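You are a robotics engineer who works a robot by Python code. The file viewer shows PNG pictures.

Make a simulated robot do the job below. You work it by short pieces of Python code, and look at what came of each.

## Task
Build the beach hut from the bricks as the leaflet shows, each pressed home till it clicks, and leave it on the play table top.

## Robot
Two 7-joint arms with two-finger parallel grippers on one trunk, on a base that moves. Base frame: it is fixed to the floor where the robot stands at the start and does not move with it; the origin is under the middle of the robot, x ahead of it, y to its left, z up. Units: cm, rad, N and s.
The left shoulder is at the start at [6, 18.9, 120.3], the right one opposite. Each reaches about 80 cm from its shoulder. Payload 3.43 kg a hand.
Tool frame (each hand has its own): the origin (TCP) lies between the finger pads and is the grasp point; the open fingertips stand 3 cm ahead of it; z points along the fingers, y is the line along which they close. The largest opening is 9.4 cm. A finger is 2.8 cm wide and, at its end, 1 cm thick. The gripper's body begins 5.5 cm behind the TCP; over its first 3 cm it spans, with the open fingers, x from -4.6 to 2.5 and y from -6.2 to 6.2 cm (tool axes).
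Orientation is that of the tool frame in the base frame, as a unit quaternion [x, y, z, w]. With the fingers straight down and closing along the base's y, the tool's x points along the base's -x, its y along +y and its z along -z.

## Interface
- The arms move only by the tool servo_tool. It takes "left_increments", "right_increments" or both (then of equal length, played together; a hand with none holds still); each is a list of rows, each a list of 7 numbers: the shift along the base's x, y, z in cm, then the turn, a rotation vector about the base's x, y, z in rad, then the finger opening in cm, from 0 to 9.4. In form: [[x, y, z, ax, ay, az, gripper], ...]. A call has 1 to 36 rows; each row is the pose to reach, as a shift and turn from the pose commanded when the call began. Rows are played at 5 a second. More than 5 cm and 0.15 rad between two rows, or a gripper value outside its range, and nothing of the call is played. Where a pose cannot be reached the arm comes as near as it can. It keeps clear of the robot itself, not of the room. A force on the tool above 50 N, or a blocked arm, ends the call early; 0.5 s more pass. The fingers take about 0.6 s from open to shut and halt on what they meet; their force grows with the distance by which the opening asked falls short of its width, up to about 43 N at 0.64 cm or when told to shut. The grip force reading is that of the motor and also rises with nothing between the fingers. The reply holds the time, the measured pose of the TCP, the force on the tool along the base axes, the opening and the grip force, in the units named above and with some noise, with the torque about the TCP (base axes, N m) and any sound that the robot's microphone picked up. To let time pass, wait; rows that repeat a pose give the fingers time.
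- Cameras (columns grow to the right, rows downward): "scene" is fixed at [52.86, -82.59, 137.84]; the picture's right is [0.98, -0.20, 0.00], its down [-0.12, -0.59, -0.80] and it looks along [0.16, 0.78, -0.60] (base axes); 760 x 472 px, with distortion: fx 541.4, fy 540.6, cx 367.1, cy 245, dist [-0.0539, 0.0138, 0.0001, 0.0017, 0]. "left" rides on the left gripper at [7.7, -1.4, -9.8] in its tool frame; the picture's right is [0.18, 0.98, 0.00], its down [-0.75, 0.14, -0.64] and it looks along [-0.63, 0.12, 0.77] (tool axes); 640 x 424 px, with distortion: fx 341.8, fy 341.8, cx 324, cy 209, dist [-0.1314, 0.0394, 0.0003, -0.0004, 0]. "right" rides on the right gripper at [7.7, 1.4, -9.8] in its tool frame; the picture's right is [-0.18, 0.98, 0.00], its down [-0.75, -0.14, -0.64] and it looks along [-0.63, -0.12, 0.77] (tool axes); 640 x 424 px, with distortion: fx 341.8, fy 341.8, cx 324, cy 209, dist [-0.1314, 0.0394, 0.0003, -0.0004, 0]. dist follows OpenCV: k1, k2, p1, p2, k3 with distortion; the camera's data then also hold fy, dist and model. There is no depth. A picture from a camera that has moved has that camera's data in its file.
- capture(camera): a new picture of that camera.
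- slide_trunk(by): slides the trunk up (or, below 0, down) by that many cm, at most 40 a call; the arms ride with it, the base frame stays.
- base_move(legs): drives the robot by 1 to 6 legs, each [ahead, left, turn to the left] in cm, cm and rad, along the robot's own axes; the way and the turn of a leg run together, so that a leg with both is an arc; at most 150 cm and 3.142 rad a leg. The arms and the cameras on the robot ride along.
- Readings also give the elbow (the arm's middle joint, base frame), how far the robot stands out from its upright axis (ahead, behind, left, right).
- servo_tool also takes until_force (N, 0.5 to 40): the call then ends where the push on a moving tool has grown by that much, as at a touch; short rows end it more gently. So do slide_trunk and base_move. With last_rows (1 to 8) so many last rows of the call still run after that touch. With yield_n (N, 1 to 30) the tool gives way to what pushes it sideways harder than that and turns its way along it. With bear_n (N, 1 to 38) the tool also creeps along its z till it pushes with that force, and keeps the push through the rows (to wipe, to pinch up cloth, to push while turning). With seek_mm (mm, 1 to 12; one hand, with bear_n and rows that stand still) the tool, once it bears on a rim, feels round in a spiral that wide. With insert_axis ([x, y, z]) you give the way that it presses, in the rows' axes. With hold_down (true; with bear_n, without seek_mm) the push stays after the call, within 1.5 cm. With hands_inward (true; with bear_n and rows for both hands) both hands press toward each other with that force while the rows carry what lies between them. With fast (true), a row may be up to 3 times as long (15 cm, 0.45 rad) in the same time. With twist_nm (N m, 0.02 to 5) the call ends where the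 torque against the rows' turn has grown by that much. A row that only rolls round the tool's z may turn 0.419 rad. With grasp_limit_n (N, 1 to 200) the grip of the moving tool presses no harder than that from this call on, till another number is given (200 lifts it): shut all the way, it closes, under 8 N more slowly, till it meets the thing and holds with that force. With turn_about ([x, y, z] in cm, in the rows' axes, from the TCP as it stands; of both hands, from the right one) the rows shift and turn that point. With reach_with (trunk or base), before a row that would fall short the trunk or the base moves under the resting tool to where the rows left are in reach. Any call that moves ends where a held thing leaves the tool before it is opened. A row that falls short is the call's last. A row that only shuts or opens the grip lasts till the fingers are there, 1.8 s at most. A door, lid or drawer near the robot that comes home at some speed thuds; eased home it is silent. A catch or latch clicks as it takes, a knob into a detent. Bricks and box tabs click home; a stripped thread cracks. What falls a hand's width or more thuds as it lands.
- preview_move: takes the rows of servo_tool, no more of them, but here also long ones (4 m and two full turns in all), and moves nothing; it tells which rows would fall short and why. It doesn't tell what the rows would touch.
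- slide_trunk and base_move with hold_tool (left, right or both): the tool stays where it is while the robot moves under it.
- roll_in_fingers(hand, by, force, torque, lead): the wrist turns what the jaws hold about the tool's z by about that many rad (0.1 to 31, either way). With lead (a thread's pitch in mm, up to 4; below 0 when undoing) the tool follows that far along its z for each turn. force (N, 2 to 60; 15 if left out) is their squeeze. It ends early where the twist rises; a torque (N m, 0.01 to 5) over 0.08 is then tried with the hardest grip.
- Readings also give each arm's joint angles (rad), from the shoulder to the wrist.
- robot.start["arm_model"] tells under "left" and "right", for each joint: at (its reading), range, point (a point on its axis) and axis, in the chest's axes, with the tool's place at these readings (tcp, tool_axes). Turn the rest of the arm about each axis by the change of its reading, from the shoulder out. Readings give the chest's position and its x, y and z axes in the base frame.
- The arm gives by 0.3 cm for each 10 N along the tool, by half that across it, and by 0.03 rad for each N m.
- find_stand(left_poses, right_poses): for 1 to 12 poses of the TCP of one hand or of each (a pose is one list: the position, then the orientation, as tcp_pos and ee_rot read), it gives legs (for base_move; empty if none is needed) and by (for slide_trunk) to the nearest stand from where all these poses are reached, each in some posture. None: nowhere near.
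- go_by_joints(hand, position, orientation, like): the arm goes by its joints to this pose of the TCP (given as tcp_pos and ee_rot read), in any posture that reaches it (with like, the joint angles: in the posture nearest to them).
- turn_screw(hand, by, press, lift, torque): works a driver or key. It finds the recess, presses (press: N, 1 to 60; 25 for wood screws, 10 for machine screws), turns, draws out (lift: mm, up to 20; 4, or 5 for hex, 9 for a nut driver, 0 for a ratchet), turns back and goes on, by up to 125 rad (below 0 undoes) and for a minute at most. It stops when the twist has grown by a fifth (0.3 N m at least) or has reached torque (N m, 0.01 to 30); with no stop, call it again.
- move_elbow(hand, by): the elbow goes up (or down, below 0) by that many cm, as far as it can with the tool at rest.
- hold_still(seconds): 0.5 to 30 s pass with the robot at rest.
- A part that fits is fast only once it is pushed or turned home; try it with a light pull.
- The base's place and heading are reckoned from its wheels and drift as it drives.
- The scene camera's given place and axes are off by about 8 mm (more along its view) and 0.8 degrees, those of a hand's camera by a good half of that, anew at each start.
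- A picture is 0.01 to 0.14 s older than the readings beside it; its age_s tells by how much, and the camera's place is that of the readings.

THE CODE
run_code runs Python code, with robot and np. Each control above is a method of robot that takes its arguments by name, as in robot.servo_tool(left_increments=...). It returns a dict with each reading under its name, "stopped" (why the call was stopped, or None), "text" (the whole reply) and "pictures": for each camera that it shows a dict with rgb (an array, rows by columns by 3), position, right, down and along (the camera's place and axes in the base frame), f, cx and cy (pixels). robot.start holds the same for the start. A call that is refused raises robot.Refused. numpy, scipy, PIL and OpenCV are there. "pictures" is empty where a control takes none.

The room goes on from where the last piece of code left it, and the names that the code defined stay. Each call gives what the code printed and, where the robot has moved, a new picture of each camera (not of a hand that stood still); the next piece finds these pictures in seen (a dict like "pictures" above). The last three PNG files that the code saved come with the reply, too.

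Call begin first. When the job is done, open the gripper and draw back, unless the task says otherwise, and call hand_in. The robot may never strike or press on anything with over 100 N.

Request:
begin()

```text
The code runs in /workdir/runs/start0.
time_s: 0.0
left_tcp_pos: [50.2, 18.56, 100.96]
left_ee_rot: [0.0, 1.0, 0.0, -0.001]
left_ft_force: [-0.3, 0.2, 0.1]
left_torque: [0.01, 0.03, -0.04]
left_gripper_width: 9.38
left_grip_force: 0.0
left_joint angles: [-0.007, 0.613, 0.316, 1.51, 0.0, 0.702, 0.007]
left_elbow: [29.97, 18.73, 140.13]
right_tcp_pos: [30.78, -16.51, 102.14]
right_ee_rot: [0.0, 1.0, 0.0, -0.001]
right_ft_force: [-0.3, 0.0, -0.2]
right_torque: [0.0, -0.01, 0.02]
right_gripper_width: 9.41
right_grip_force: 0.1
right_joint angles: [-0.094, -0.031, 0.679, 2.128, 0.0, 0.367, 0.094]
right_elbow: [17.9, -17.64, 146.9]
trunk travel left (down, up): [-77.5, 21.5]
robot x, y, heading: [0.42, 0.05, -0.001]
stands out: [54.8, 23.0, 25.5, 26.0]
chest position: [0.16, -0.1, 120.28]
chest axes: [[1.0, 0.0, -0.0015], [0.0, 1.0, -0.0001], [0.0015, 0.0001, 1.0]]
at 0 s; pictures: scene, right, left
```

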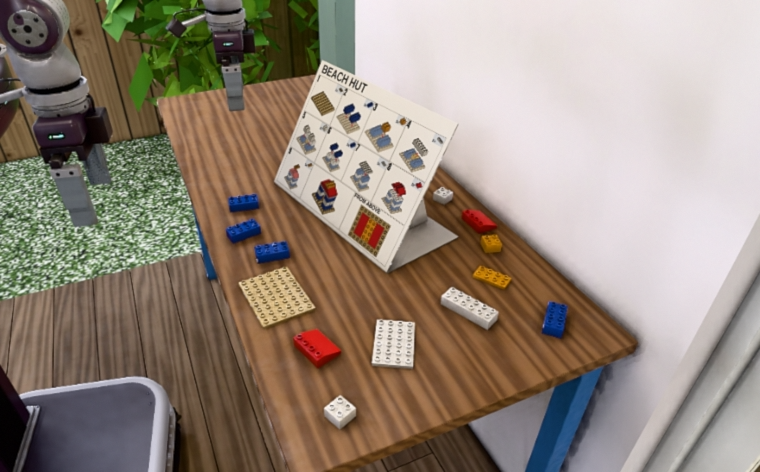

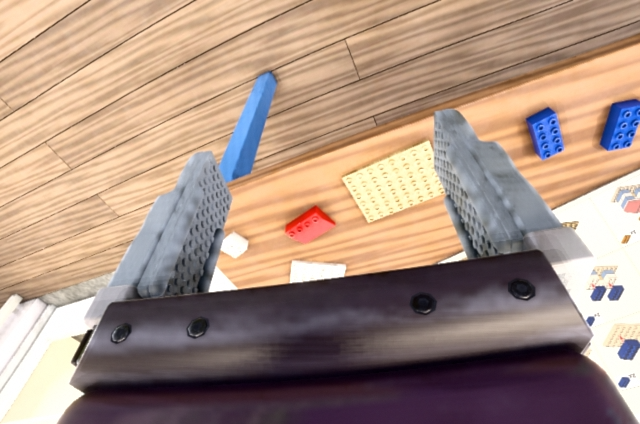

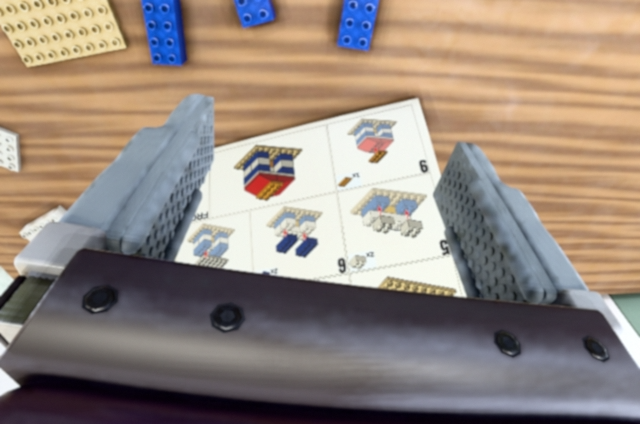

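```python
import cv2, json
from PIL import Image
s=robot.start
for k,v in s.items():
    if k!='pictures': print(k, v if k!='text' else '')
for c,p in s['pictures'].items():
    print(c,{k:v for k,v in p.items() if k!='rgb'})
im=s['pictures']['scene']['rgb']
Image.fromarray(im[40:290,260:480]).resize((880,1000),Image.LANCZOS).save('a.png')
Image.fromarray(im[170:450,200:600]).resize((1400,980),Image.LANCZOS).save('b.png')
```

```text
stopped None
text 
time_s 0.0
left_tcp_pos [50.2, 18.56, 100.96]
left_ee_rot [0.0, 1.0, 0.0, -0.001]
left_ft_force [-0.3, 0.2, 0.1]
left_torque [0.01, 0.03, -0.04]
left_gripper_width 9.38
left_grip_force 0.0
left_joint angles [-0.007, 0.613, 0.316, 1.51, 0.0, 0.702, 0.007]
left_elbow [29.97, 18.73, 140.13]
right_tcp_pos [30.78, -16.51, 102.14]
right_ee_rot [0.0, 1.0, 0.0, -0.001]
right_ft_force [-0.3, 0.0, -0.2]
right_torque [0.0, -0.01, 0.02]
right_gripper_width 9.41
right_grip_force 0.1
right_joint angles [-0.094, -0.031, 0.679, 2.128, 0.0, 0.367, 0.094]
right_elbow [17.9, -17.64, 146.9]
trunk travel left (down, up) [-77.5, 21.5]
robot x, y, heading [0.42, 0.05, -0.001]
stands out [54.8, 23.0, 25.5, 26.0]
chest position [0.16, -0.1, 120.28]
chest axes [[1.0, 0.0, -0.0015], [0.0, 1.0, -0.0001], [0.0015, 0.0001, 1.0]]
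arm_model {'left': {'at': [-0.00628, 0.61331, 0.3159, 1.51023, 0.0, 0.70162, 0.00628], 'range': [[-2.25147, 2.25147], [-0.31416, 2.70526], [-0.45379, 1.65806], [0.03491, 2.56563], [-2.86234, 2.86234], [-2.00713, 0.95993], [-3.00197, 3.00197]], 'point': [[5.83, 18.88, -9.95], [5.82, 18.88, 0.05], [14.93, 18.82, 13.05], [29.72, 18.73, 19.79], [37.96, 18.67, 15.44], [49.86, 18.6, 1.41], [49.88, 18.6, -5.59]], 'axis': [[-0.0015, -0.0001, 1.0], [0.0063, 1.0, 0.0001], [0.0063, 1.0, 0.0001], [0.0063, 1.0, 0.0001], [-0.647, 0.004, 0.7625], [0.0063, 1.0, 0.0001], [-0.002, -0.0001, 1.0]], 'slides': [False, False, False, False, False, False, False], 'tcp': [49.9, 18.6, -19.09], 'tool_axes': [[-1.0, 0.0, -0.002], [0.0, 1.0, 0.0001], [0.002, 0.0001, -1.0]]}, 'right': {'at': [-0.0939, -0.03124, 0.67893, 2.12721, -0.00035, 0.36634, 0.09407], 'range': [[-2.25147, 2.25147], [-0.31416, 2.70526], [-0.45379, 1.65806], [0.03491, 2.56563], [-2.86234, 2.86234], [-2.00713, 0.95993], [-3.00197, 3.00197]], 'point': [[5.83, -18.89, -9.95], [5.82, -18.89, 0.05], [5.3, -18.94, 15.92], [17.57, -17.78, 26.5], [23.9, -17.19, 19.68], [30.49, -16.57, 2.52], [30.5, -16.57, -4.48]], 'axis': [[0.0015, 0.0001, -1.0], [-0.0937, 0.9956, -0.0001], [-0.0937, 0.9956, -0.0001], [-0.0937, 0.9956, -0.0001], [0.3585, 0.0337, -0.9329], [-0.094, 0.9956, -0.0002], [0.002, 0.0, -1.0]], 'slides': [False, False, False, False, False, False, False], 'tcp': [30.53, -16.57, -17.98], 'tool_axes': [[-1.0, 0.0, -0.002], [0.0, 1.0, 0.0], [0.002, 0.0, -1.0]]}}
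scene {'position': array([ 52.86, -82.59, 137.84]), 'right': array([ 0.9791, -0.2033,  0.    ]), 'down': array([-0.1218, -0.5866, -0.8007]), 'along': array([ 0.1628,  0.784 , -0.5991]), 'f': 541.4, 'cx': 367.1, 'cy': 245.0, 'fy': 540.6, 'dist': array([-0.0539,  0.0138,  0.0001,  0.0017,  0.    ]), 'model': 'radial', 'age_s': 0.123}
right {'position': array([ 23.05, -15.08, 111.9 ]), 'right': array([ 1.825e-01,  9.832e-01, -2.000e-04]), 'down': array([ 0.7543, -0.1399,  0.6414]), 'along': array([ 0.6306, -0.1172, -0.7672]), 'f': 341.8, 'cx': 324.0, 'cy': 209.0, 'fy': 341.8, 'dist': array([-0.1314,  0.0394,  0.0003, -0.0004,  0.    ]), 'model': 'radial', 'age_s': 0.105}
left {'position': array([ 42.41,  17.11, 110.71]), 'right': array([-1.857e-01,  9.826e-01, -8.000e-04]), 'down': array([0.7546, 0.1431, 0.6404]), 'along': array([ 0.6293,  0.1183, -0.7681]), 'f': 341.8, 'cx': 324.0, 'cy': 209.0, 'fy': 341.8, 'dist': array([-0.1314,  0.0394,  0.0003, -0.0004,  0.    ]), 'model': 'radial', 'age_s': 0.121}
at 0 s; pictures: a.png, b.png
```

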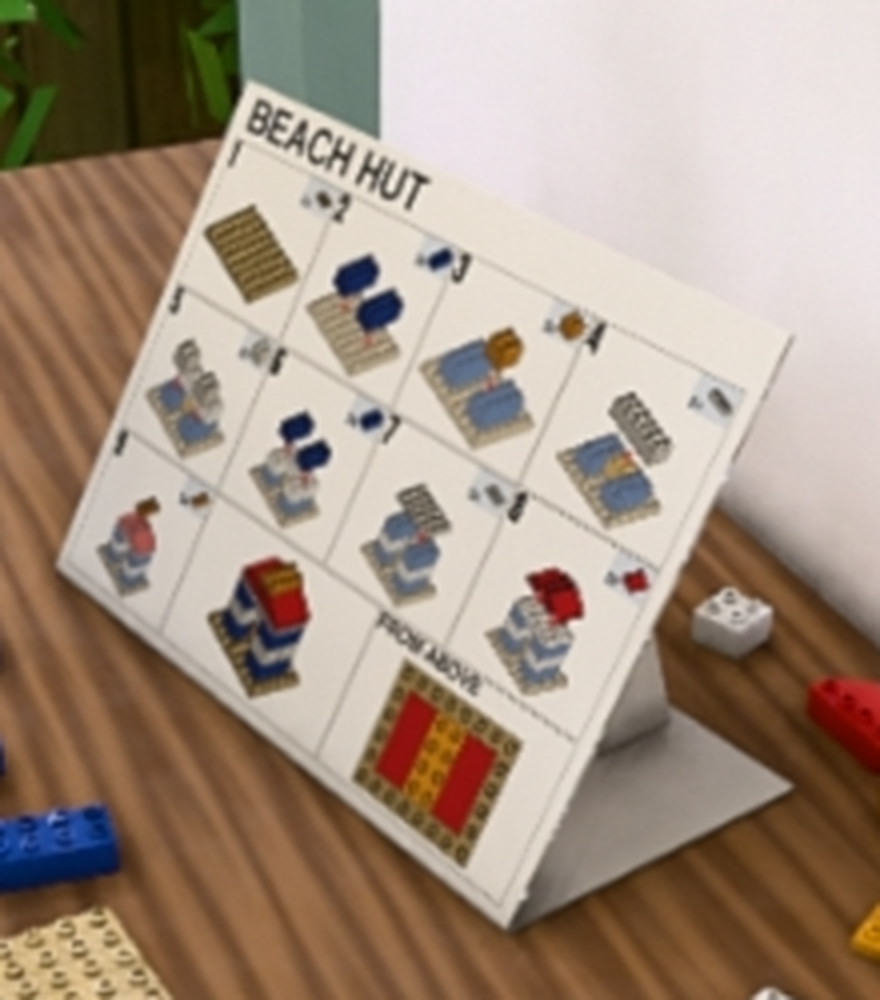

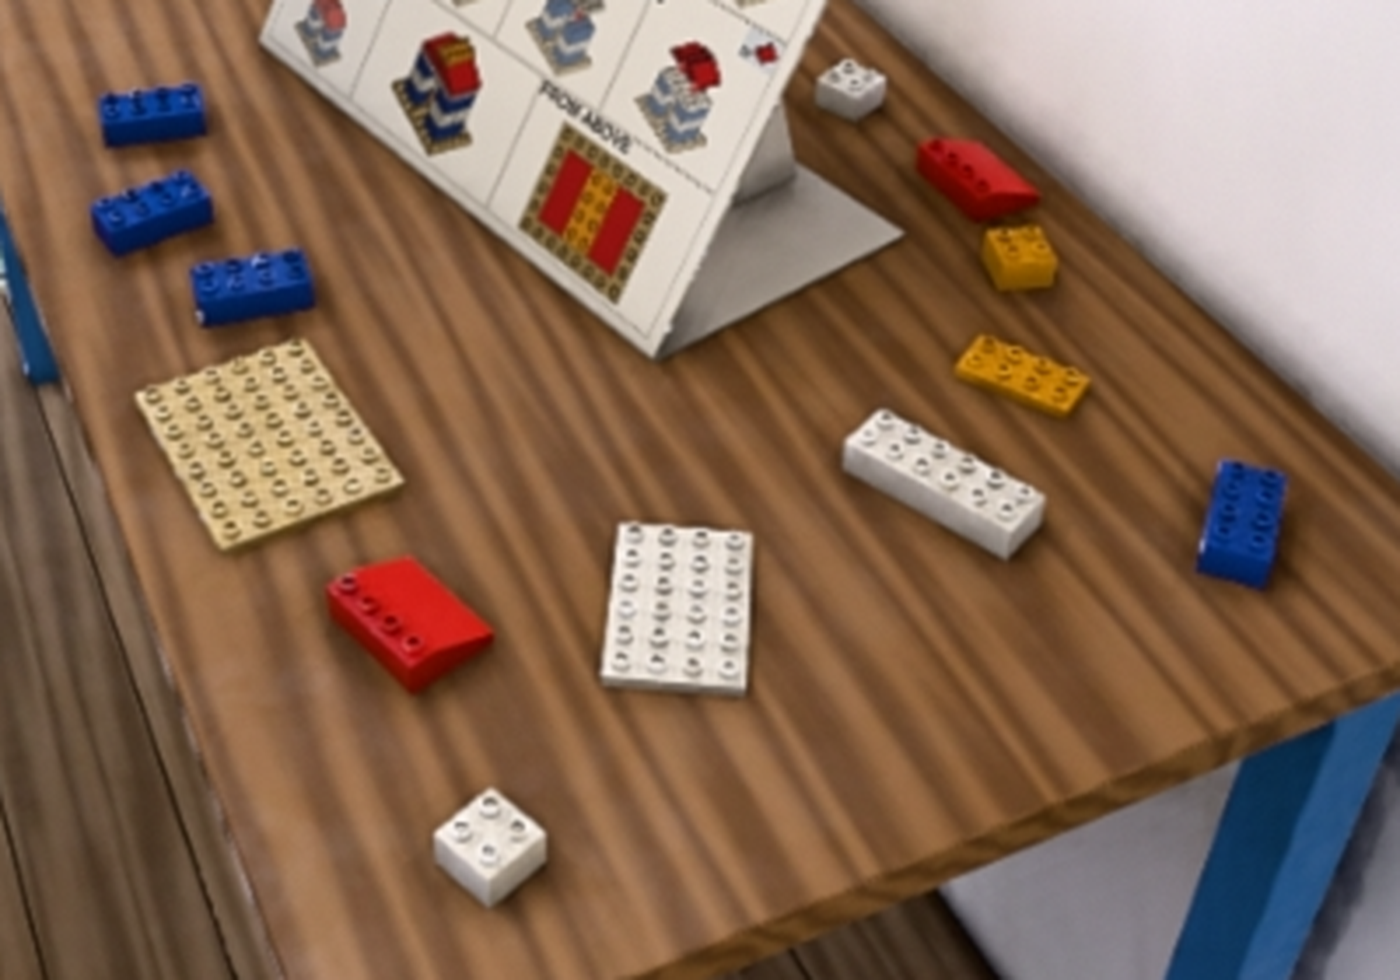

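```python
from scipy.spatial.transform import Rotation as Rot
def K_(p): return np.array([[p['f'],0,p['cx']],[0,p.get('fy',p['f']),p['cy']],[0,0,1.]])
def Rc(p):
    M=np.array([p['right'],p['down'],p['along']],float)
    U,_,Vt=np.linalg.svd(M); return U@Vt
def rays(p,uv):
    uv=np.array(uv,float).reshape(-1,1,2)
    n=cv2.undistortPointsIter(uv,K_(p),np.array(p['dist'],float),None,None,(3,50,1e-9)).reshape(-1,2)
    d=np.c_[n,np.ones(len(n))]@Rc(p)
    return d/np.linalg.norm(d,axis=1,keepdims=True)
def proj(p,X):
    X=np.array(X,float).reshape(-1,3)
    c=(X-p['position'])@Rc(p).T
    x=c[:,0]/c[:,2];y=c[:,1]/c[:,2];r2=x*x+y*y
    k1,k2,p1,p2,k3=p['dist']
    f=1+k1*r2+k2*r2*r2+k3*r2**3
    xd=x*f+2*p1*x*y+p2*(r2+2*x*x); yd=y*f+p1*(r2+2*y*y)+2*p2*x*y
    return np.c_[p['f']*xd+p['cx'],p.get('fy',p['f'])*yd+p['cy']]
def onz(p,uv,z):
    d=rays(p,uv); t=(z-p['position'][2])/d[:,2]
    return p['position']+d*t[:,None]
def tri(obs):
    A=np.zeros((3,3));b=np.zeros(3)
    for p,uv in obs:
        d=rays(p,uv)[0];M=np.eye(3)-np.outer(d,d);A+=M;b+=M@p['position']
    X=np.linalg.solve(A,b)
    return X,[np.round(proj(p,X)[0]-uv,1) for p,uv in obs]
P0=s['pictures']
print('red',tri([(P0['scene'],(317,346)),(P0['right'],(311,224))]))
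print('white22',tri([(P0['scene'],(340,407)),(P0['right'],(234,245))]))
print('plate corner nr',tri([(P0['scene'],(264,326)),(P0['right'],(343,178))]))
print('plate corner fr',tri([(P0['scene'],(315,307)),(P0['right'],(368,223)),(P0['left'],(25,66))]))
print('plate corner fl',tri([(P0['scene'],(286,267)),(P0['left'],(126,47))]))
print('leaf bl',tri([(P0['scene'],(275,182)),(P0['left'],(418,98))]))
```

```text
red (array([ 57.01650357, -23.35616635,  73.75224515]), [array([-0.2,  0.3]), array([0.2, 0.3])])
white22 (array([ 58.57425302, -36.11419718,  74.51529568]), [array([-0.4,  0.5]), array([0.3, 0.4])])
plate corner nr (array([ 49.1426889 , -17.4081079 ,  74.10153755]), [array([ 0.4, -0.5]), array([-0.5, -0.6])])
plate corner fr (array([ 58.17040542, -14.52402901,  73.7893654 ]), [array([1.7, 0.4]), array([ 2.3, -0.9]), array([-3.8, -1.9])])
plate corner fl (array([54.29156519, -2.07353716, 73.62526292]), [array([ 1.7, -0.7]), array([-0.6, -3.4])])
leaf bl (array([54.377981  , 30.09688844, 73.7755644 ]), [array([ 1. , -0.6]), array([ 0.1, -2.6])])
at 0 s; pictures: none, as the robot has not moved
```

```python
sc=P0['scene']
for n,uv,z in [('leaf bl',(275,182),73),('leaf br',(387,271),73),('stand',(458,237),73),('tab far right',(637,344),73),('tab near l',(156,98),73),('tab near',(290,470),73),('tab r edge',(385,450),73),('tab far',(460,170),73),
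 ('blue1',(243,200),75),('blue2',(243,229),75),('blue3',(272,249),75),('plate',(277,296),73.5),('red1',(315,344),74.5),('w22a',(340,407),75),('w46',(394,343),73.5),('w26',(470,304),75),('blue4',(556,315),75),('y24',(492,276),73.5),('y22',(491,240),75),('red2',(478,219),74.5),('w22b',(443,192),75)]:
    print(n,np.round(onz(sc,[uv],z)[0],1))
# leaflet top corners: plane through bottom edge
bl=onz(sc,[(275,182)],73)[0];br=onz(sc,[(387,271)],73)[0]
e=(br-bl)/np.linalg.norm(br-bl)
for uv,b in [((322,60),bl),((459,124),br)]:
    d=rays(sc,[uv])[0]; t=((b-sc['position'])@e)/(d@e); print(sc['position']+t*d)
```

```text
leaf bl [54.1 31.2 73. ]
leaf br [72.5 -6.5 73. ]
stand [89.2  1.2 73. ]
tab far right [107.9 -32.9  73. ]
tab near l [20.1 93.2 73. ]
tab near [ 50.8 -43.3  73. ]
tab r edge [ 63.5 -43.   73. ]
tab far [99.1 27.8 73. ]
blue1 [46.7 21.3 75. ]
blue2 [46.4 10.1 75. ]
blue3 [51.8  2.1 75. ]
plate [51.7 -9.9 73.5]
red1 [ 56.8 -23.5  74.5]
w22a [ 58.6 -36.4  75. ]
w46 [ 69.2 -24.9  73.5]
w26 [ 83.6 -20.3  75. ]
blue4 [ 96.7 -25.7  75. ]
y24 [ 91.  -12.4  73.5]
y22 [94.1 -3.7 75. ]
red2 [94.6  4.5 74.5]
w22b [90.5 15.6 75. ]
[67.54327293 37.73858971 99.07831989]
[86.42414432  0.2915599  98.40828806]
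at 0 s; pictures: none, as the robot has not moved
```

```python
st=dict(robot.start)
GR={'left':9.4,'right':9.4}
def upd(r):
    for k,v in r.items():
        if k not in('pictures',): st[k]=v
    return r
def pos(h): return np.array(st[h+'_tcp_pos'],float)
def rot(h): return Rot.from_quat(st[h+'_ee_rot'])
def Rdown(yaw): return Rot.from_euler('z',yaw,degrees=True)*Rot.from_quat([0,1,0,0])
def mkrows(h,p,R,g=None,step=4.0,astep=0.12,hold=1):
    d=np.array(p,float)-pos(h); rv=(R*rot(h).inv()).as_rotvec()
    n=int(max(1,np.ceil(np.linalg.norm(d)/step),np.ceil(np.linalg.norm(rv)/astep)))
    g=GR[h] if g is None else g
    rows=[list(d*(i+1)/n)+list(rv*(i+1)/n)+[g] for i in range(n)]
    return rows+[rows[-1]]*hold
def rep(h,r=None):
    r=r or st
    R=rot(h); e=(R*Rdown(0).inv()).as_euler('xyz',degrees=True)
    print(h,'pos',st[h+'_tcp_pos'],'eul',np.round(e,2),'F',st[h+'_ft_force'],'T',st[h+'_torque'],'w',st[h+'_gripper_width'],'gf',st[h+'_grip_force'],'stop',r.get('stopped'))
def move(h,p,R=None,g=None,step=4.0,astep=0.12,hold=1,quiet=False,**kw):
    R=rot(h) if R is None else R
    rows=mkrows(h,p,R,g,step,astep,hold)
    if g is not None: GR[h]=g
    assert len(rows)<=36,len(rows)
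    r=upd(robot.servo_tool(**{h+'_increments':[[float(x) for x in q] for q in rows]},**kw))
    err=np.linalg.norm(pos(h)-p)
    if not quiet or r['stopped'] or err>0.5: rep(h,r)
    if r['stopped'] or err>0.5: print('   TEXT:',[l for l in r['text'].split('\n') if not l.startswith(('left_','right_','chest','stands','robot x','trunk travel'))])
    return r
def prev(h,p,R):
    rows=mkrows(h,p,R,hold=0)
    r=robot.preview_move(**{h+'_increments':[[float(x) for x in q] for q in rows]}); print(r['text']); return r
def cap(c):
    r=robot.capture(camera=c); return r['pictures'][c]
# nominal right camera in tool frame
p=P0['right']; Rt=Rot.from_quat(s['right_ee_rot']).as_matrix()
CAMP={'right':np.array([7.7,1.4,-9.8]),'left':np.array([7.7,-1.4,-9.8])}
CAMR={h:Rc(P0[h])@Rot.from_quat(s[h+'_ee_rot']).as_matrix() for h in('left','right')}
print(CAMR)
def lookpose(h,target,viewdir,downdir,dist,uv=(324,130)):
    # pose so that pixel uv looks along viewdir at target; image-down ~ downdir
    dc=np.array([(uv[0]-324)/341.8,(uv[1]-209)/341.8,1]);dc/=np.linalg.norm(dc)
    dt=dc@CAMR[h]; dn=CAMR[h][1]
    v=np.array(viewdir,float);v/=np.linalg.norm(v)
    R,_=Rot.align_vectors([v,downdir],[dt,dn],weights=[np.inf,1])
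    c=np.array(target)-v*dist
    return c-R.apply(CAMP[h]),R
LO=np.array([67.5,37.7,98.9]); LU=np.array([0.439,-0.899,0]);LU/=np.linalg.norm(LU)
LV=np.array([-0.899*0.5,-0.439*0.5,-0.866]);LV/=np.linalg.norm(LV); LN=np.cross(LV,LU); print(LN)
move('left',[28,40,108],Rdown(0))
T=LO+LU*21+LV*15
p_,R_=lookpose('right',T,-LN,-LV,34); print(p_,(R_*Rdown(0).inv()).as_euler('xyz',degrees=True))
prev('right',p_,R_)
```

```text
{'left': array([[ 0.18568573,  0.9826085 ,  0.0011632 ],
       [-0.7533399 ,  0.14312017, -0.64186884],
       [-0.63087225,  0.1183096 ,  0.76681356]]), 'right': array([[-1.82505757e-01,  9.83204769e-01, -1.73497354e-04],
       [-7.53049688e-01, -1.39897052e-01, -6.42919111e-01],
       [-6.32145408e-01, -1.17205787e-01,  7.65934062e-01]])}
[-0.77810279 -0.37996343  0.50018381]
left pos [27.89, 40.09, 107.94] eul [0.   0.11 0.  ] F [0.6, -0.1, 0.5] T [0.04, 0.0, 0.04] w 9.38 gf 0.1 stop None
[54.19912896  7.86502638 98.95931169] [ -6.76684416 -32.36785148  38.50598677]
every row is in reach
at 3 s; pictures: scene, left
```

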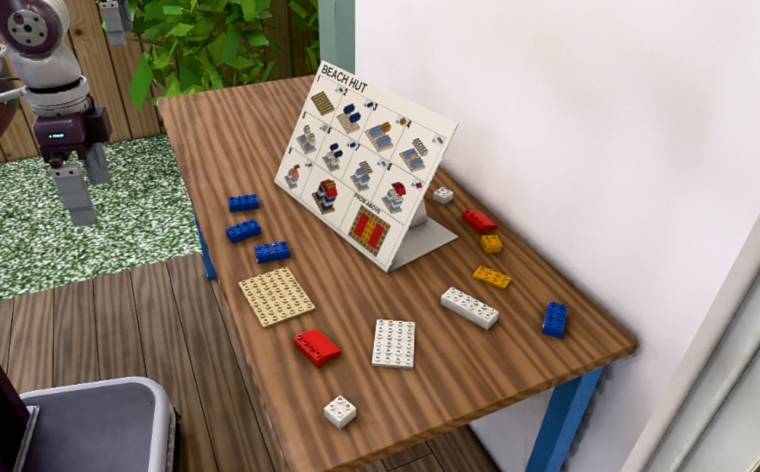

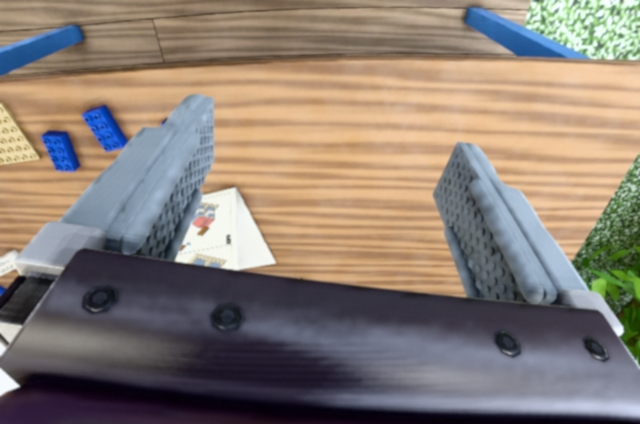

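```python
move('right',p_,R_)
def leafrect(p,u0,u1,v0,v1,sc_=40):
    us=np.arange(u0,u1,1/sc_);vs=np.arange(v0,v1,1/sc_)
    U,V=np.meshgrid(us,vs)
    X=LO+U.reshape(-1,1)*LU+V.reshape(-1,1)*LV
    uv=proj(p,X).reshape(len(vs),len(us),2).astype(np.float32)
    return cv2.remap(p['rgb'],uv[...,0],uv[...,1],cv2.INTER_CUBIC)
p=cap('right')
Image.fromarray(leafrect(p,-2,44,-2,32,28)).save('a.png')
```

```text
right pos [54.16, 7.74, 99.15] eul [ -6.68 -32.37  38.55] F [-0.5, 1.2, 0.0] T [-0.01, 0.02, -0.04] w 9.41 gf 0.0 stop None
at 6 s; pictures: scene, right, a.png
```

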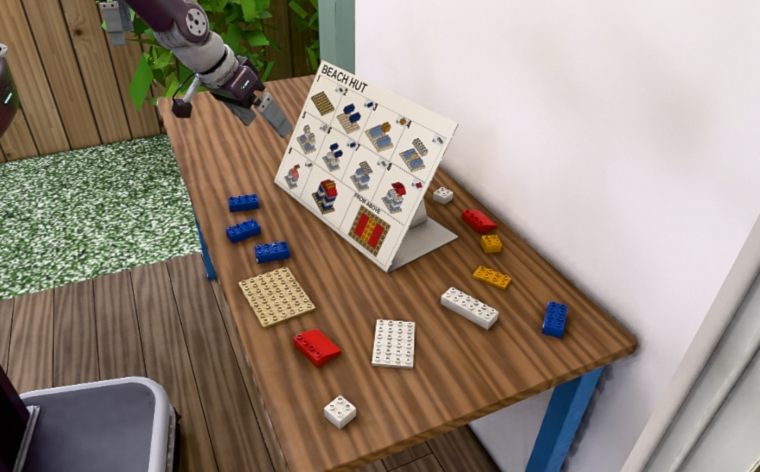

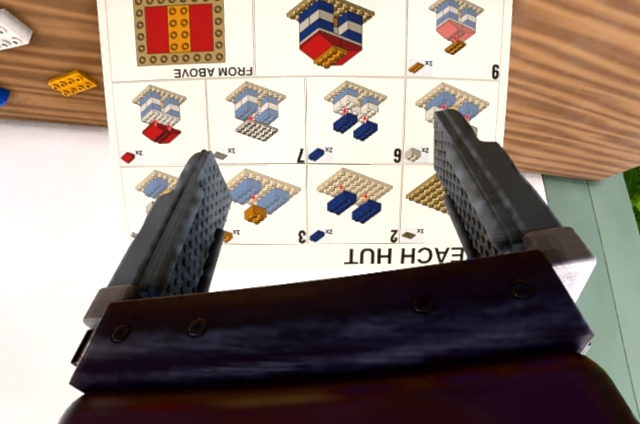

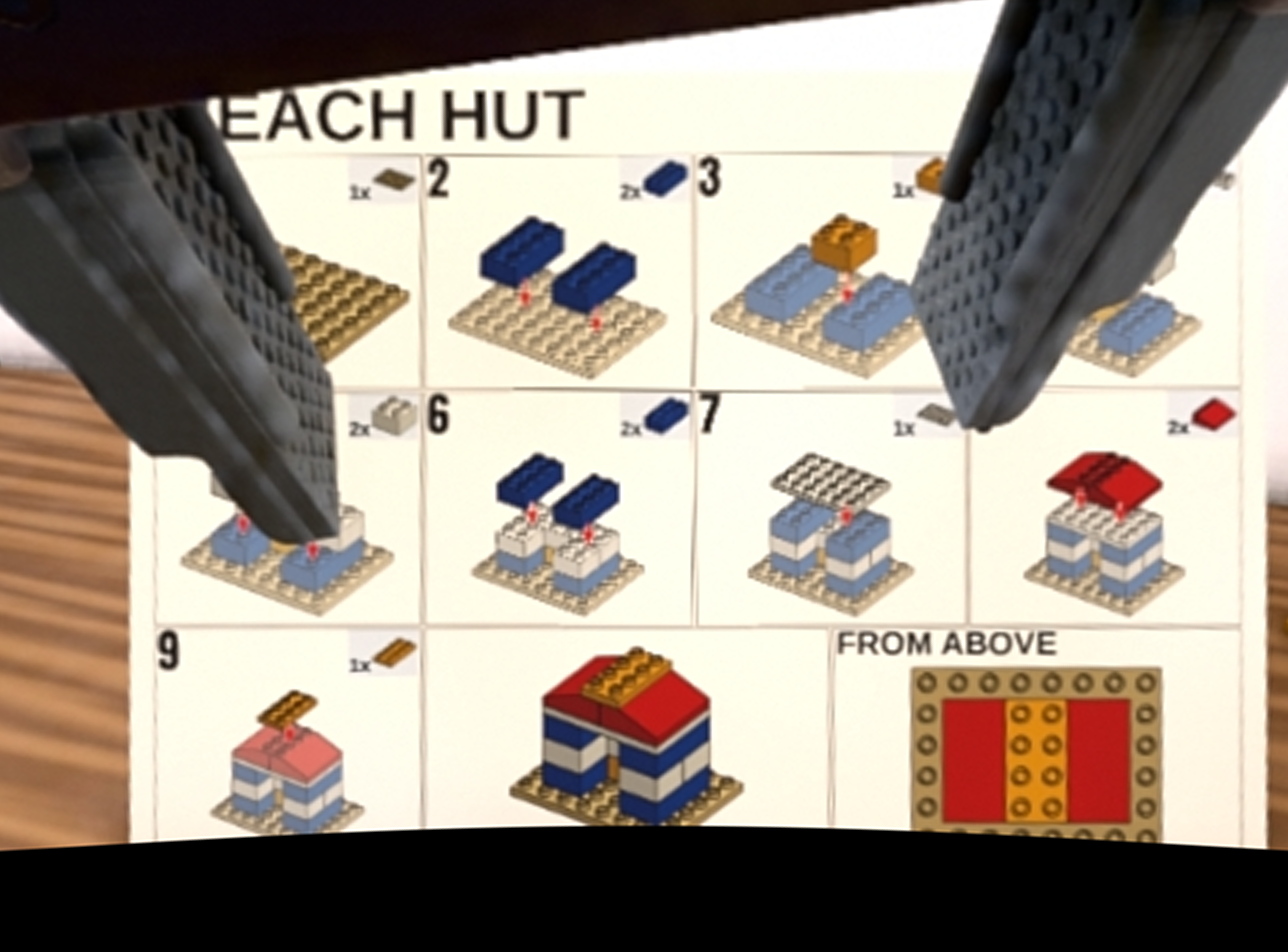

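```python
def leafview(u,v,dist=21):
    T=LO+LU*u+LV*v
    p_,R_=lookpose('right',T,-LN,-LV,dist)
    tips=[p_+R_.apply([a,b,3]) for a in(-1.4,1.4) for b in (-5.7,5.7)]
    print('clear',np.round(min((t-LO)@LN for t in tips),1))
    move('right',p_,R_)
    return cap('right')
pa=leafview(18,8); pb=leafview(27.5,8); pc=leafview(37,8)
Image.fromarray(leafrect(pa,12,24,3,12.5,90)).save('a.png')
Image.fromarray(leafrect(pb,22,34,3,12.5,90)).save('b.png')
Image.fromarray(leafrect(pc,31,43,3,12.5,90)).save('c.png')
```

```text
clear 4.9
right pos [66.11, 17.03, 98.36] eul [ -6.67 -32.25  38.65] F [-0.3, -0.3, 0.0] T [-0.01, 0.01, -0.03] w 9.41 gf 0.0 stop None
clear 4.9
right pos [70.05, 8.65, 98.35] eul [ -7.04 -32.74  38.45] F [-0.2, 0.5, 0.9] T [0.02, -0.04, -0.01] w 9.41 gf 0.0 stop None
clear 4.9
right pos [72.77, 3.77, 98.55] eul [ -6.58 -32.12  38.08] F [-0.1, 0.2, 0.1] T [0.01, -0.03, -0.01] w 9.41 gf 0.0 stop None
   TEXT: ['time_s: 9.7', 'right hand out of reach, approached as far as the arm can: row 2 (row 2: the arm is stretched; short by 1.1 cm and 0.0 rad)', "right joints allow a turn about the tool's z of: [3.316, -2.618]"]
at 10 s; pictures: scene, right, a.png, b.png, c.png
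```

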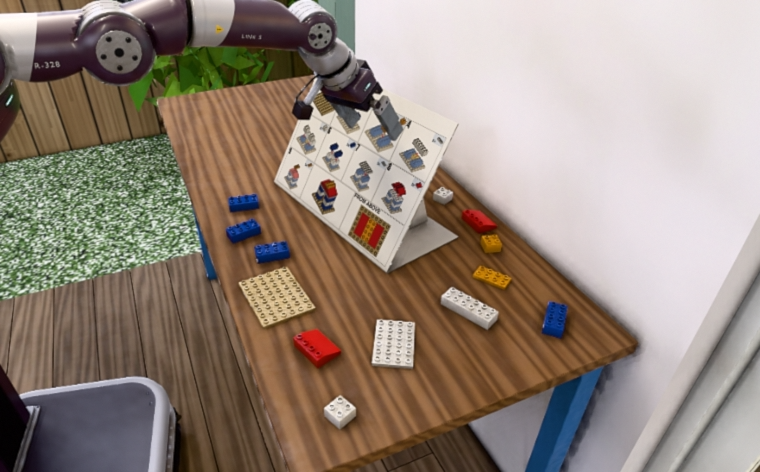

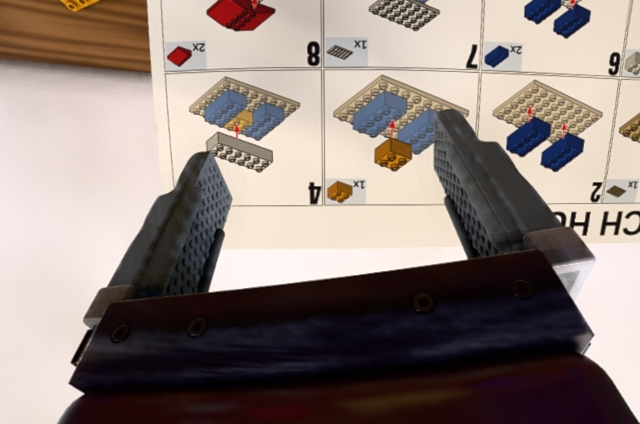

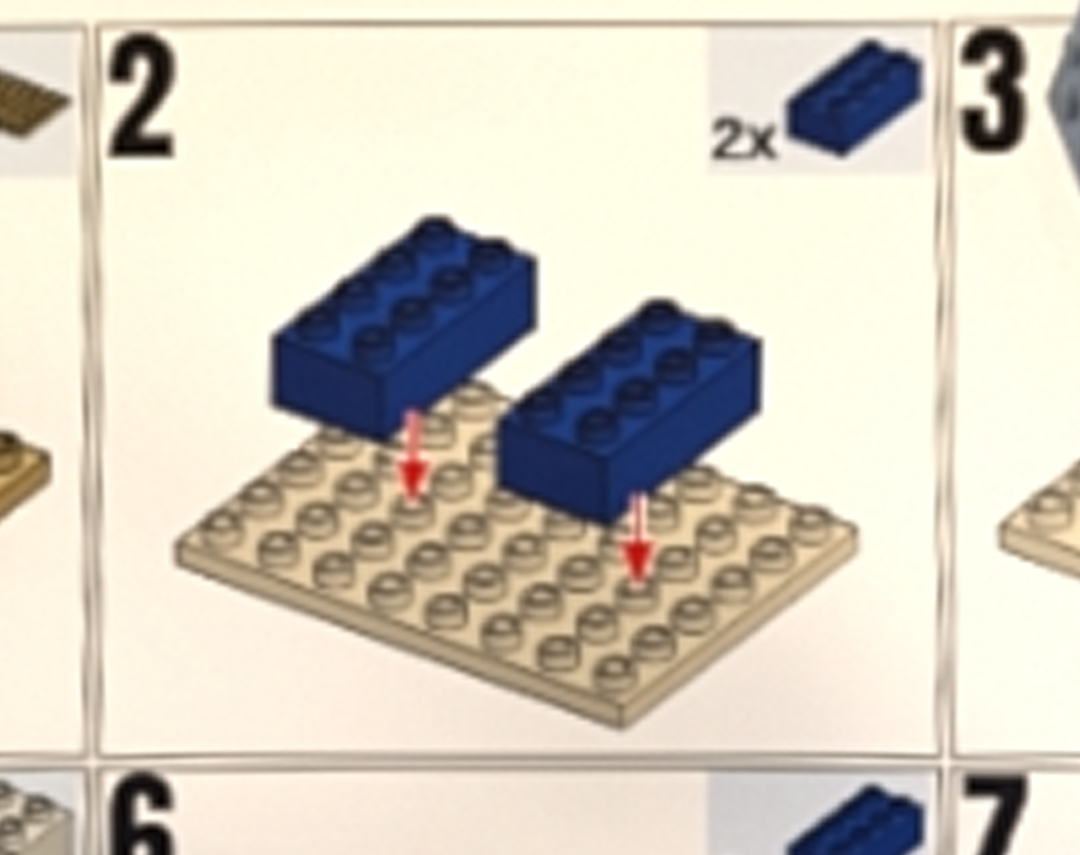

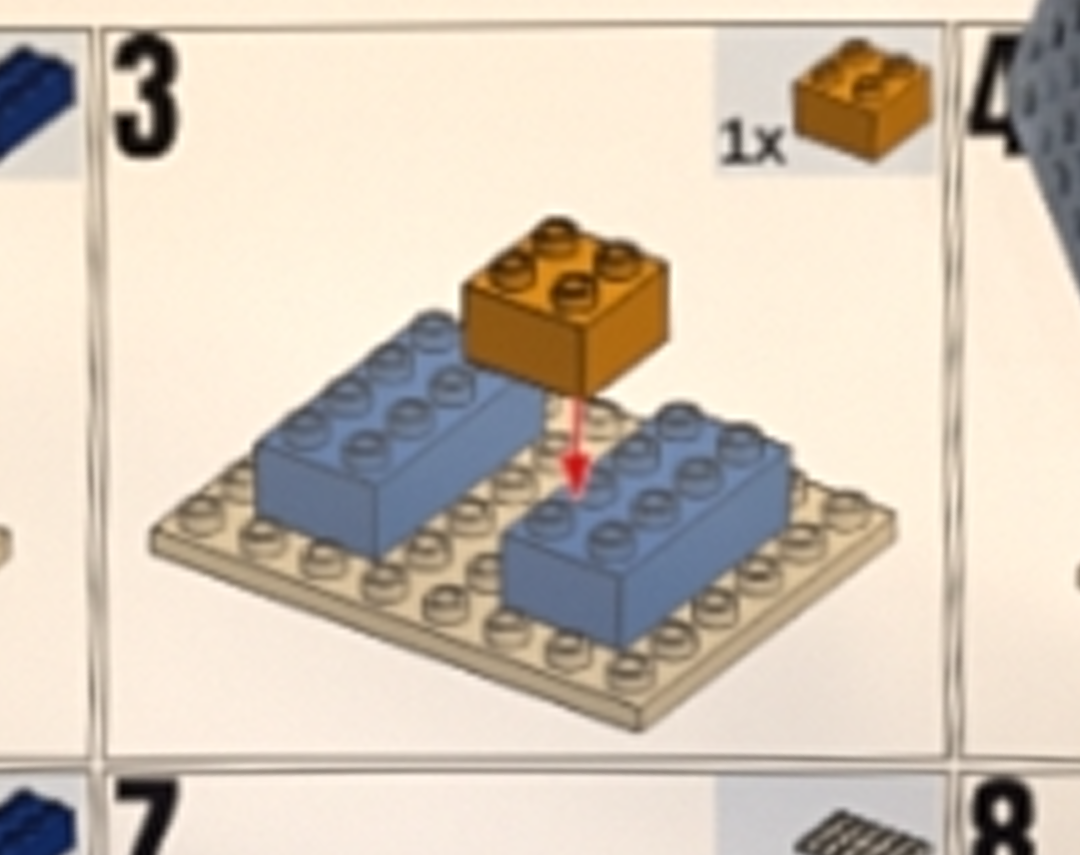

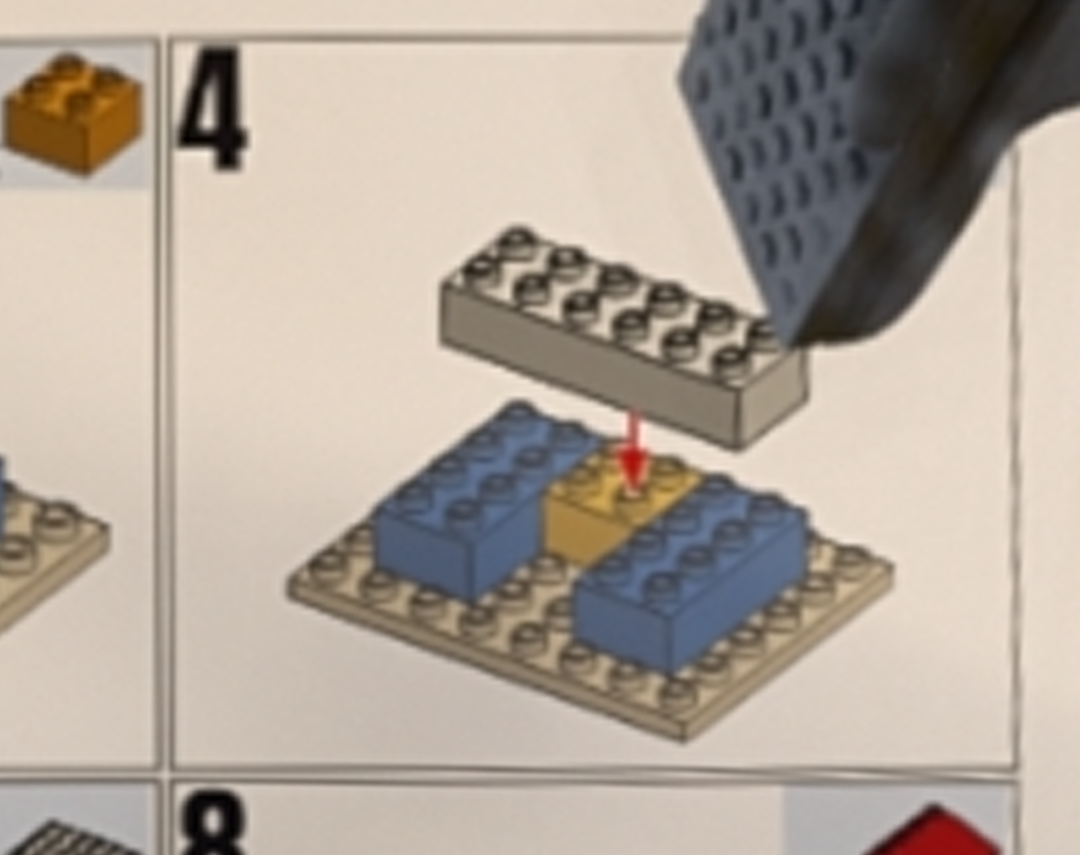

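```python
Image.fromarray(leafrect(pb,22,43,11,19,60)).save('a.png')
pd=leafview(23,16,22); pe=leafview(11,16,22); pf=leafview(12,22,23)
Image.fromarray(np.vstack([leafrect(pe,2,24,11.5,21,60)])).save('b.png')
Image.fromarray(leafrect(pf,2,28,20,30,55)).save('c.png')
Image.fromarray(np.hstack([leafrect(pd,22,33,12,20.5,60),leafrect(pb,32,43,12,20.5,60)])).save('a.png')
```

```text
clear 5.9
right pos [63.82, 10.28, 92.25] eul [ -7.06 -32.6   38.67] F [-0.4, 0.4, 0.2] T [-0.01, 0.0, -0.03] w 9.41 gf 0.1 stop None
clear 5.9
right pos [58.65, 21.24, 92.12] eul [ -7.02 -32.5   38.65] F [0.2, -0.3, -0.5] T [0.0, 0.02, -0.02] w 9.41 gf 0.1 stop None
clear 6.9
right pos [55.98, 18.7, 87.2] eul [ -6.49 -32.27  38.45] F [0.7, 0.1, 0.2] T [-0.03, -0.01, 0.01] w 9.41 gf 0.1 stop None
at 14 s; pictures: scene, right, b.png, c.png, a.png
```

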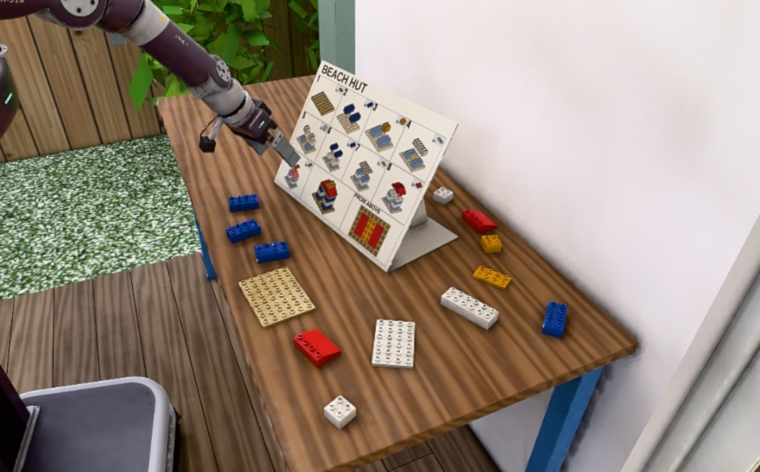

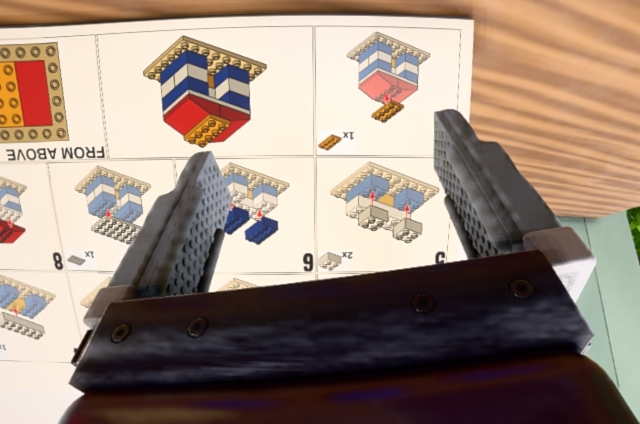

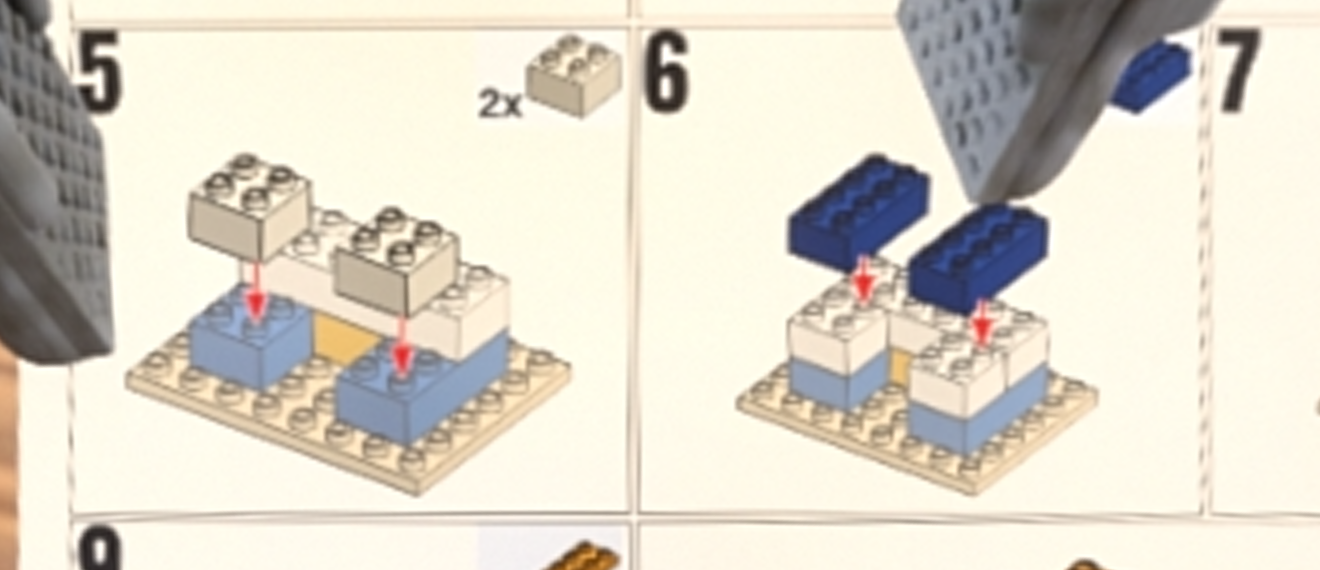

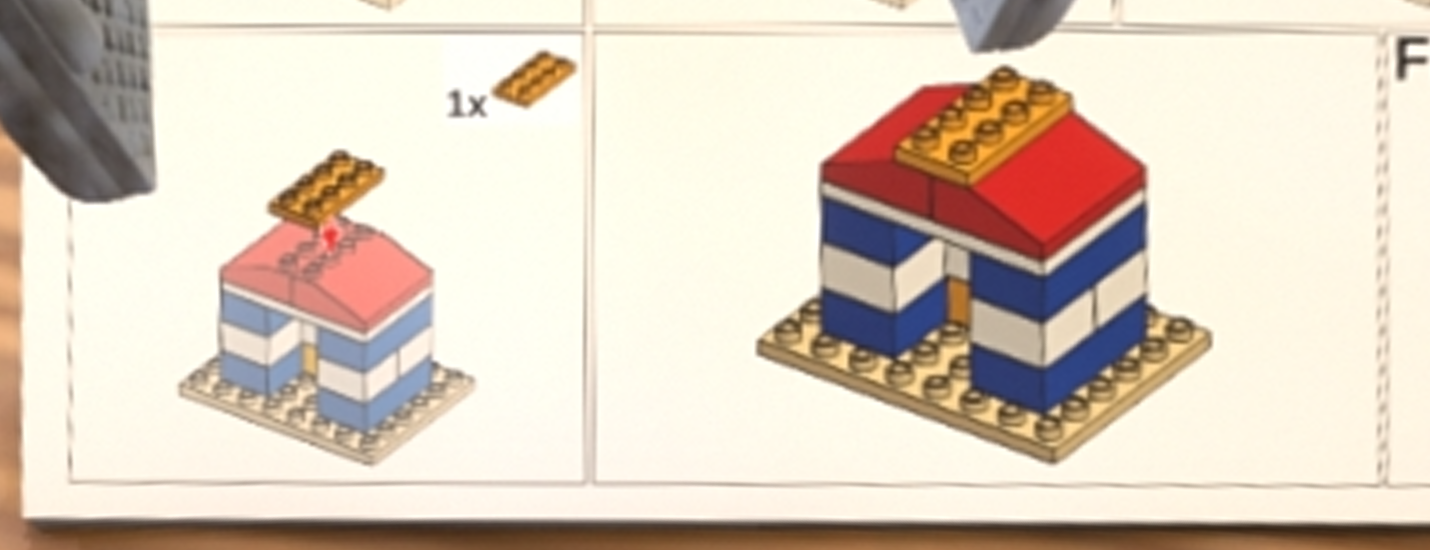

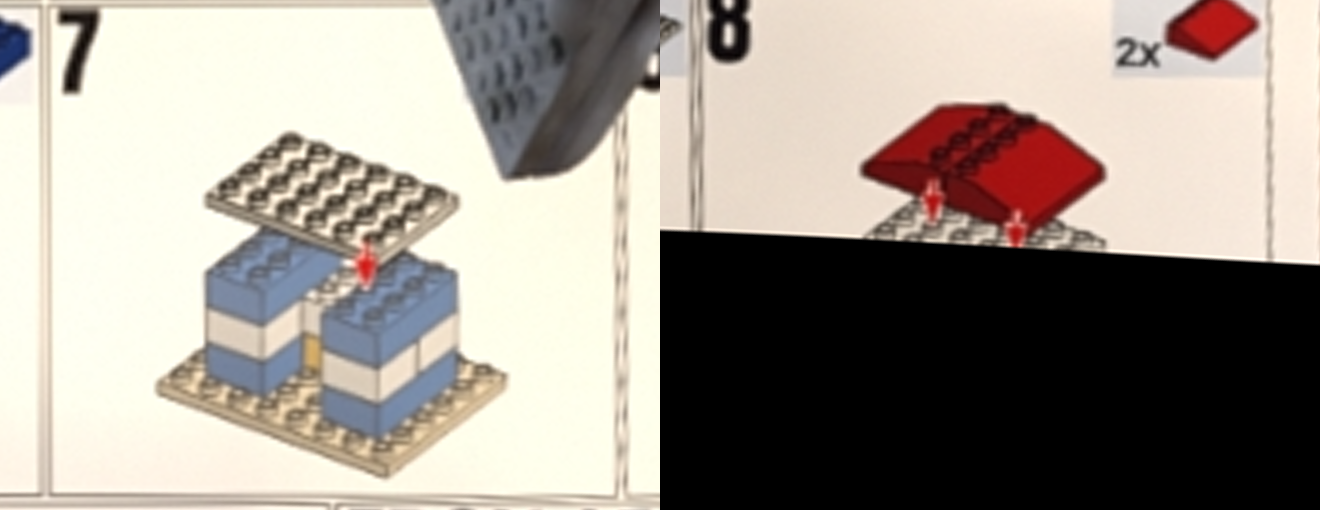

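```python
move('right',[48,8,97],rot('right'))
move('right',[52,-10,86],Rdown(17))
p=cap('right')
def up(im,k=2): return Image.fromarray(im).resize((int(im.shape[1]*k),int(im.shape[0]*k)),Image.LANCZOS)
up(p['rgb'][:260],2.3).save('a.png')
print(st['text'])
```

```text
right pos [47.87, 7.66, 96.84] eul [ -6.57 -32.13  38.46] F [1.2, 0.3, 0.3] T [0.02, -0.01, 0.0] w 9.41 gf 0.0 stop None
right pos [51.83, -9.89, 86.06] eul [ 0.15  0.21 17.14] F [-0.3, 0.0, 0.7] T [0.05, 0.05, -0.01] w 9.41 gf 0.0 stop None
time_s: 17.4
left_tcp_pos: [27.95, 40.13, 107.95]
left_ee_rot: [0.0, 1.0, 0.0, -0.001]
left_ft_force: [-0.8, -0.1, -0.7]
left_torque: [-0.02, -0.01, 0.0]
left_gripper_width: 9.38
left_grip_force: 0.1
left_joint angles: [0.771, 0.091, 0.379, 2.051, 0.0, 0.621, -0.771]
left_elbow: [14.2, 27.13, 148.39]
right_tcp_pos: [51.83, -9.89, 86.06]
right_ee_rot: [-0.149, 0.989, 0.001, -0.002]
right_ft_force: [-0.3, 0.0, 0.7]
right_torque: [0.05, 0.05, -0.01]
right_gripper_width: 9.41
right_grip_force: 0.0
right_joint angles: [-0.192, 1.283, -0.195, 1.571, 0.003, 0.483, -0.112]
right_elbow: [36.04, -13.02, 129.14]
right joints allow a turn about the tool's z of: [3.142, -2.793]
trunk travel left (down, up): [-77.5, 21.5]
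robot x, y, heading: [0.42, 0.05, -0.001]
stands out: [56.7, 23.0, 46.3, 26.5]
chest position: [0.17, 0.11, 120.26]
chest axes: [[1.0, 0.0, -0.0016], [0.0, 1.0, -0.0009], [0.0016, 0.0009, 1.0]]
at 17 s; pictures: scene, right, a.png
```

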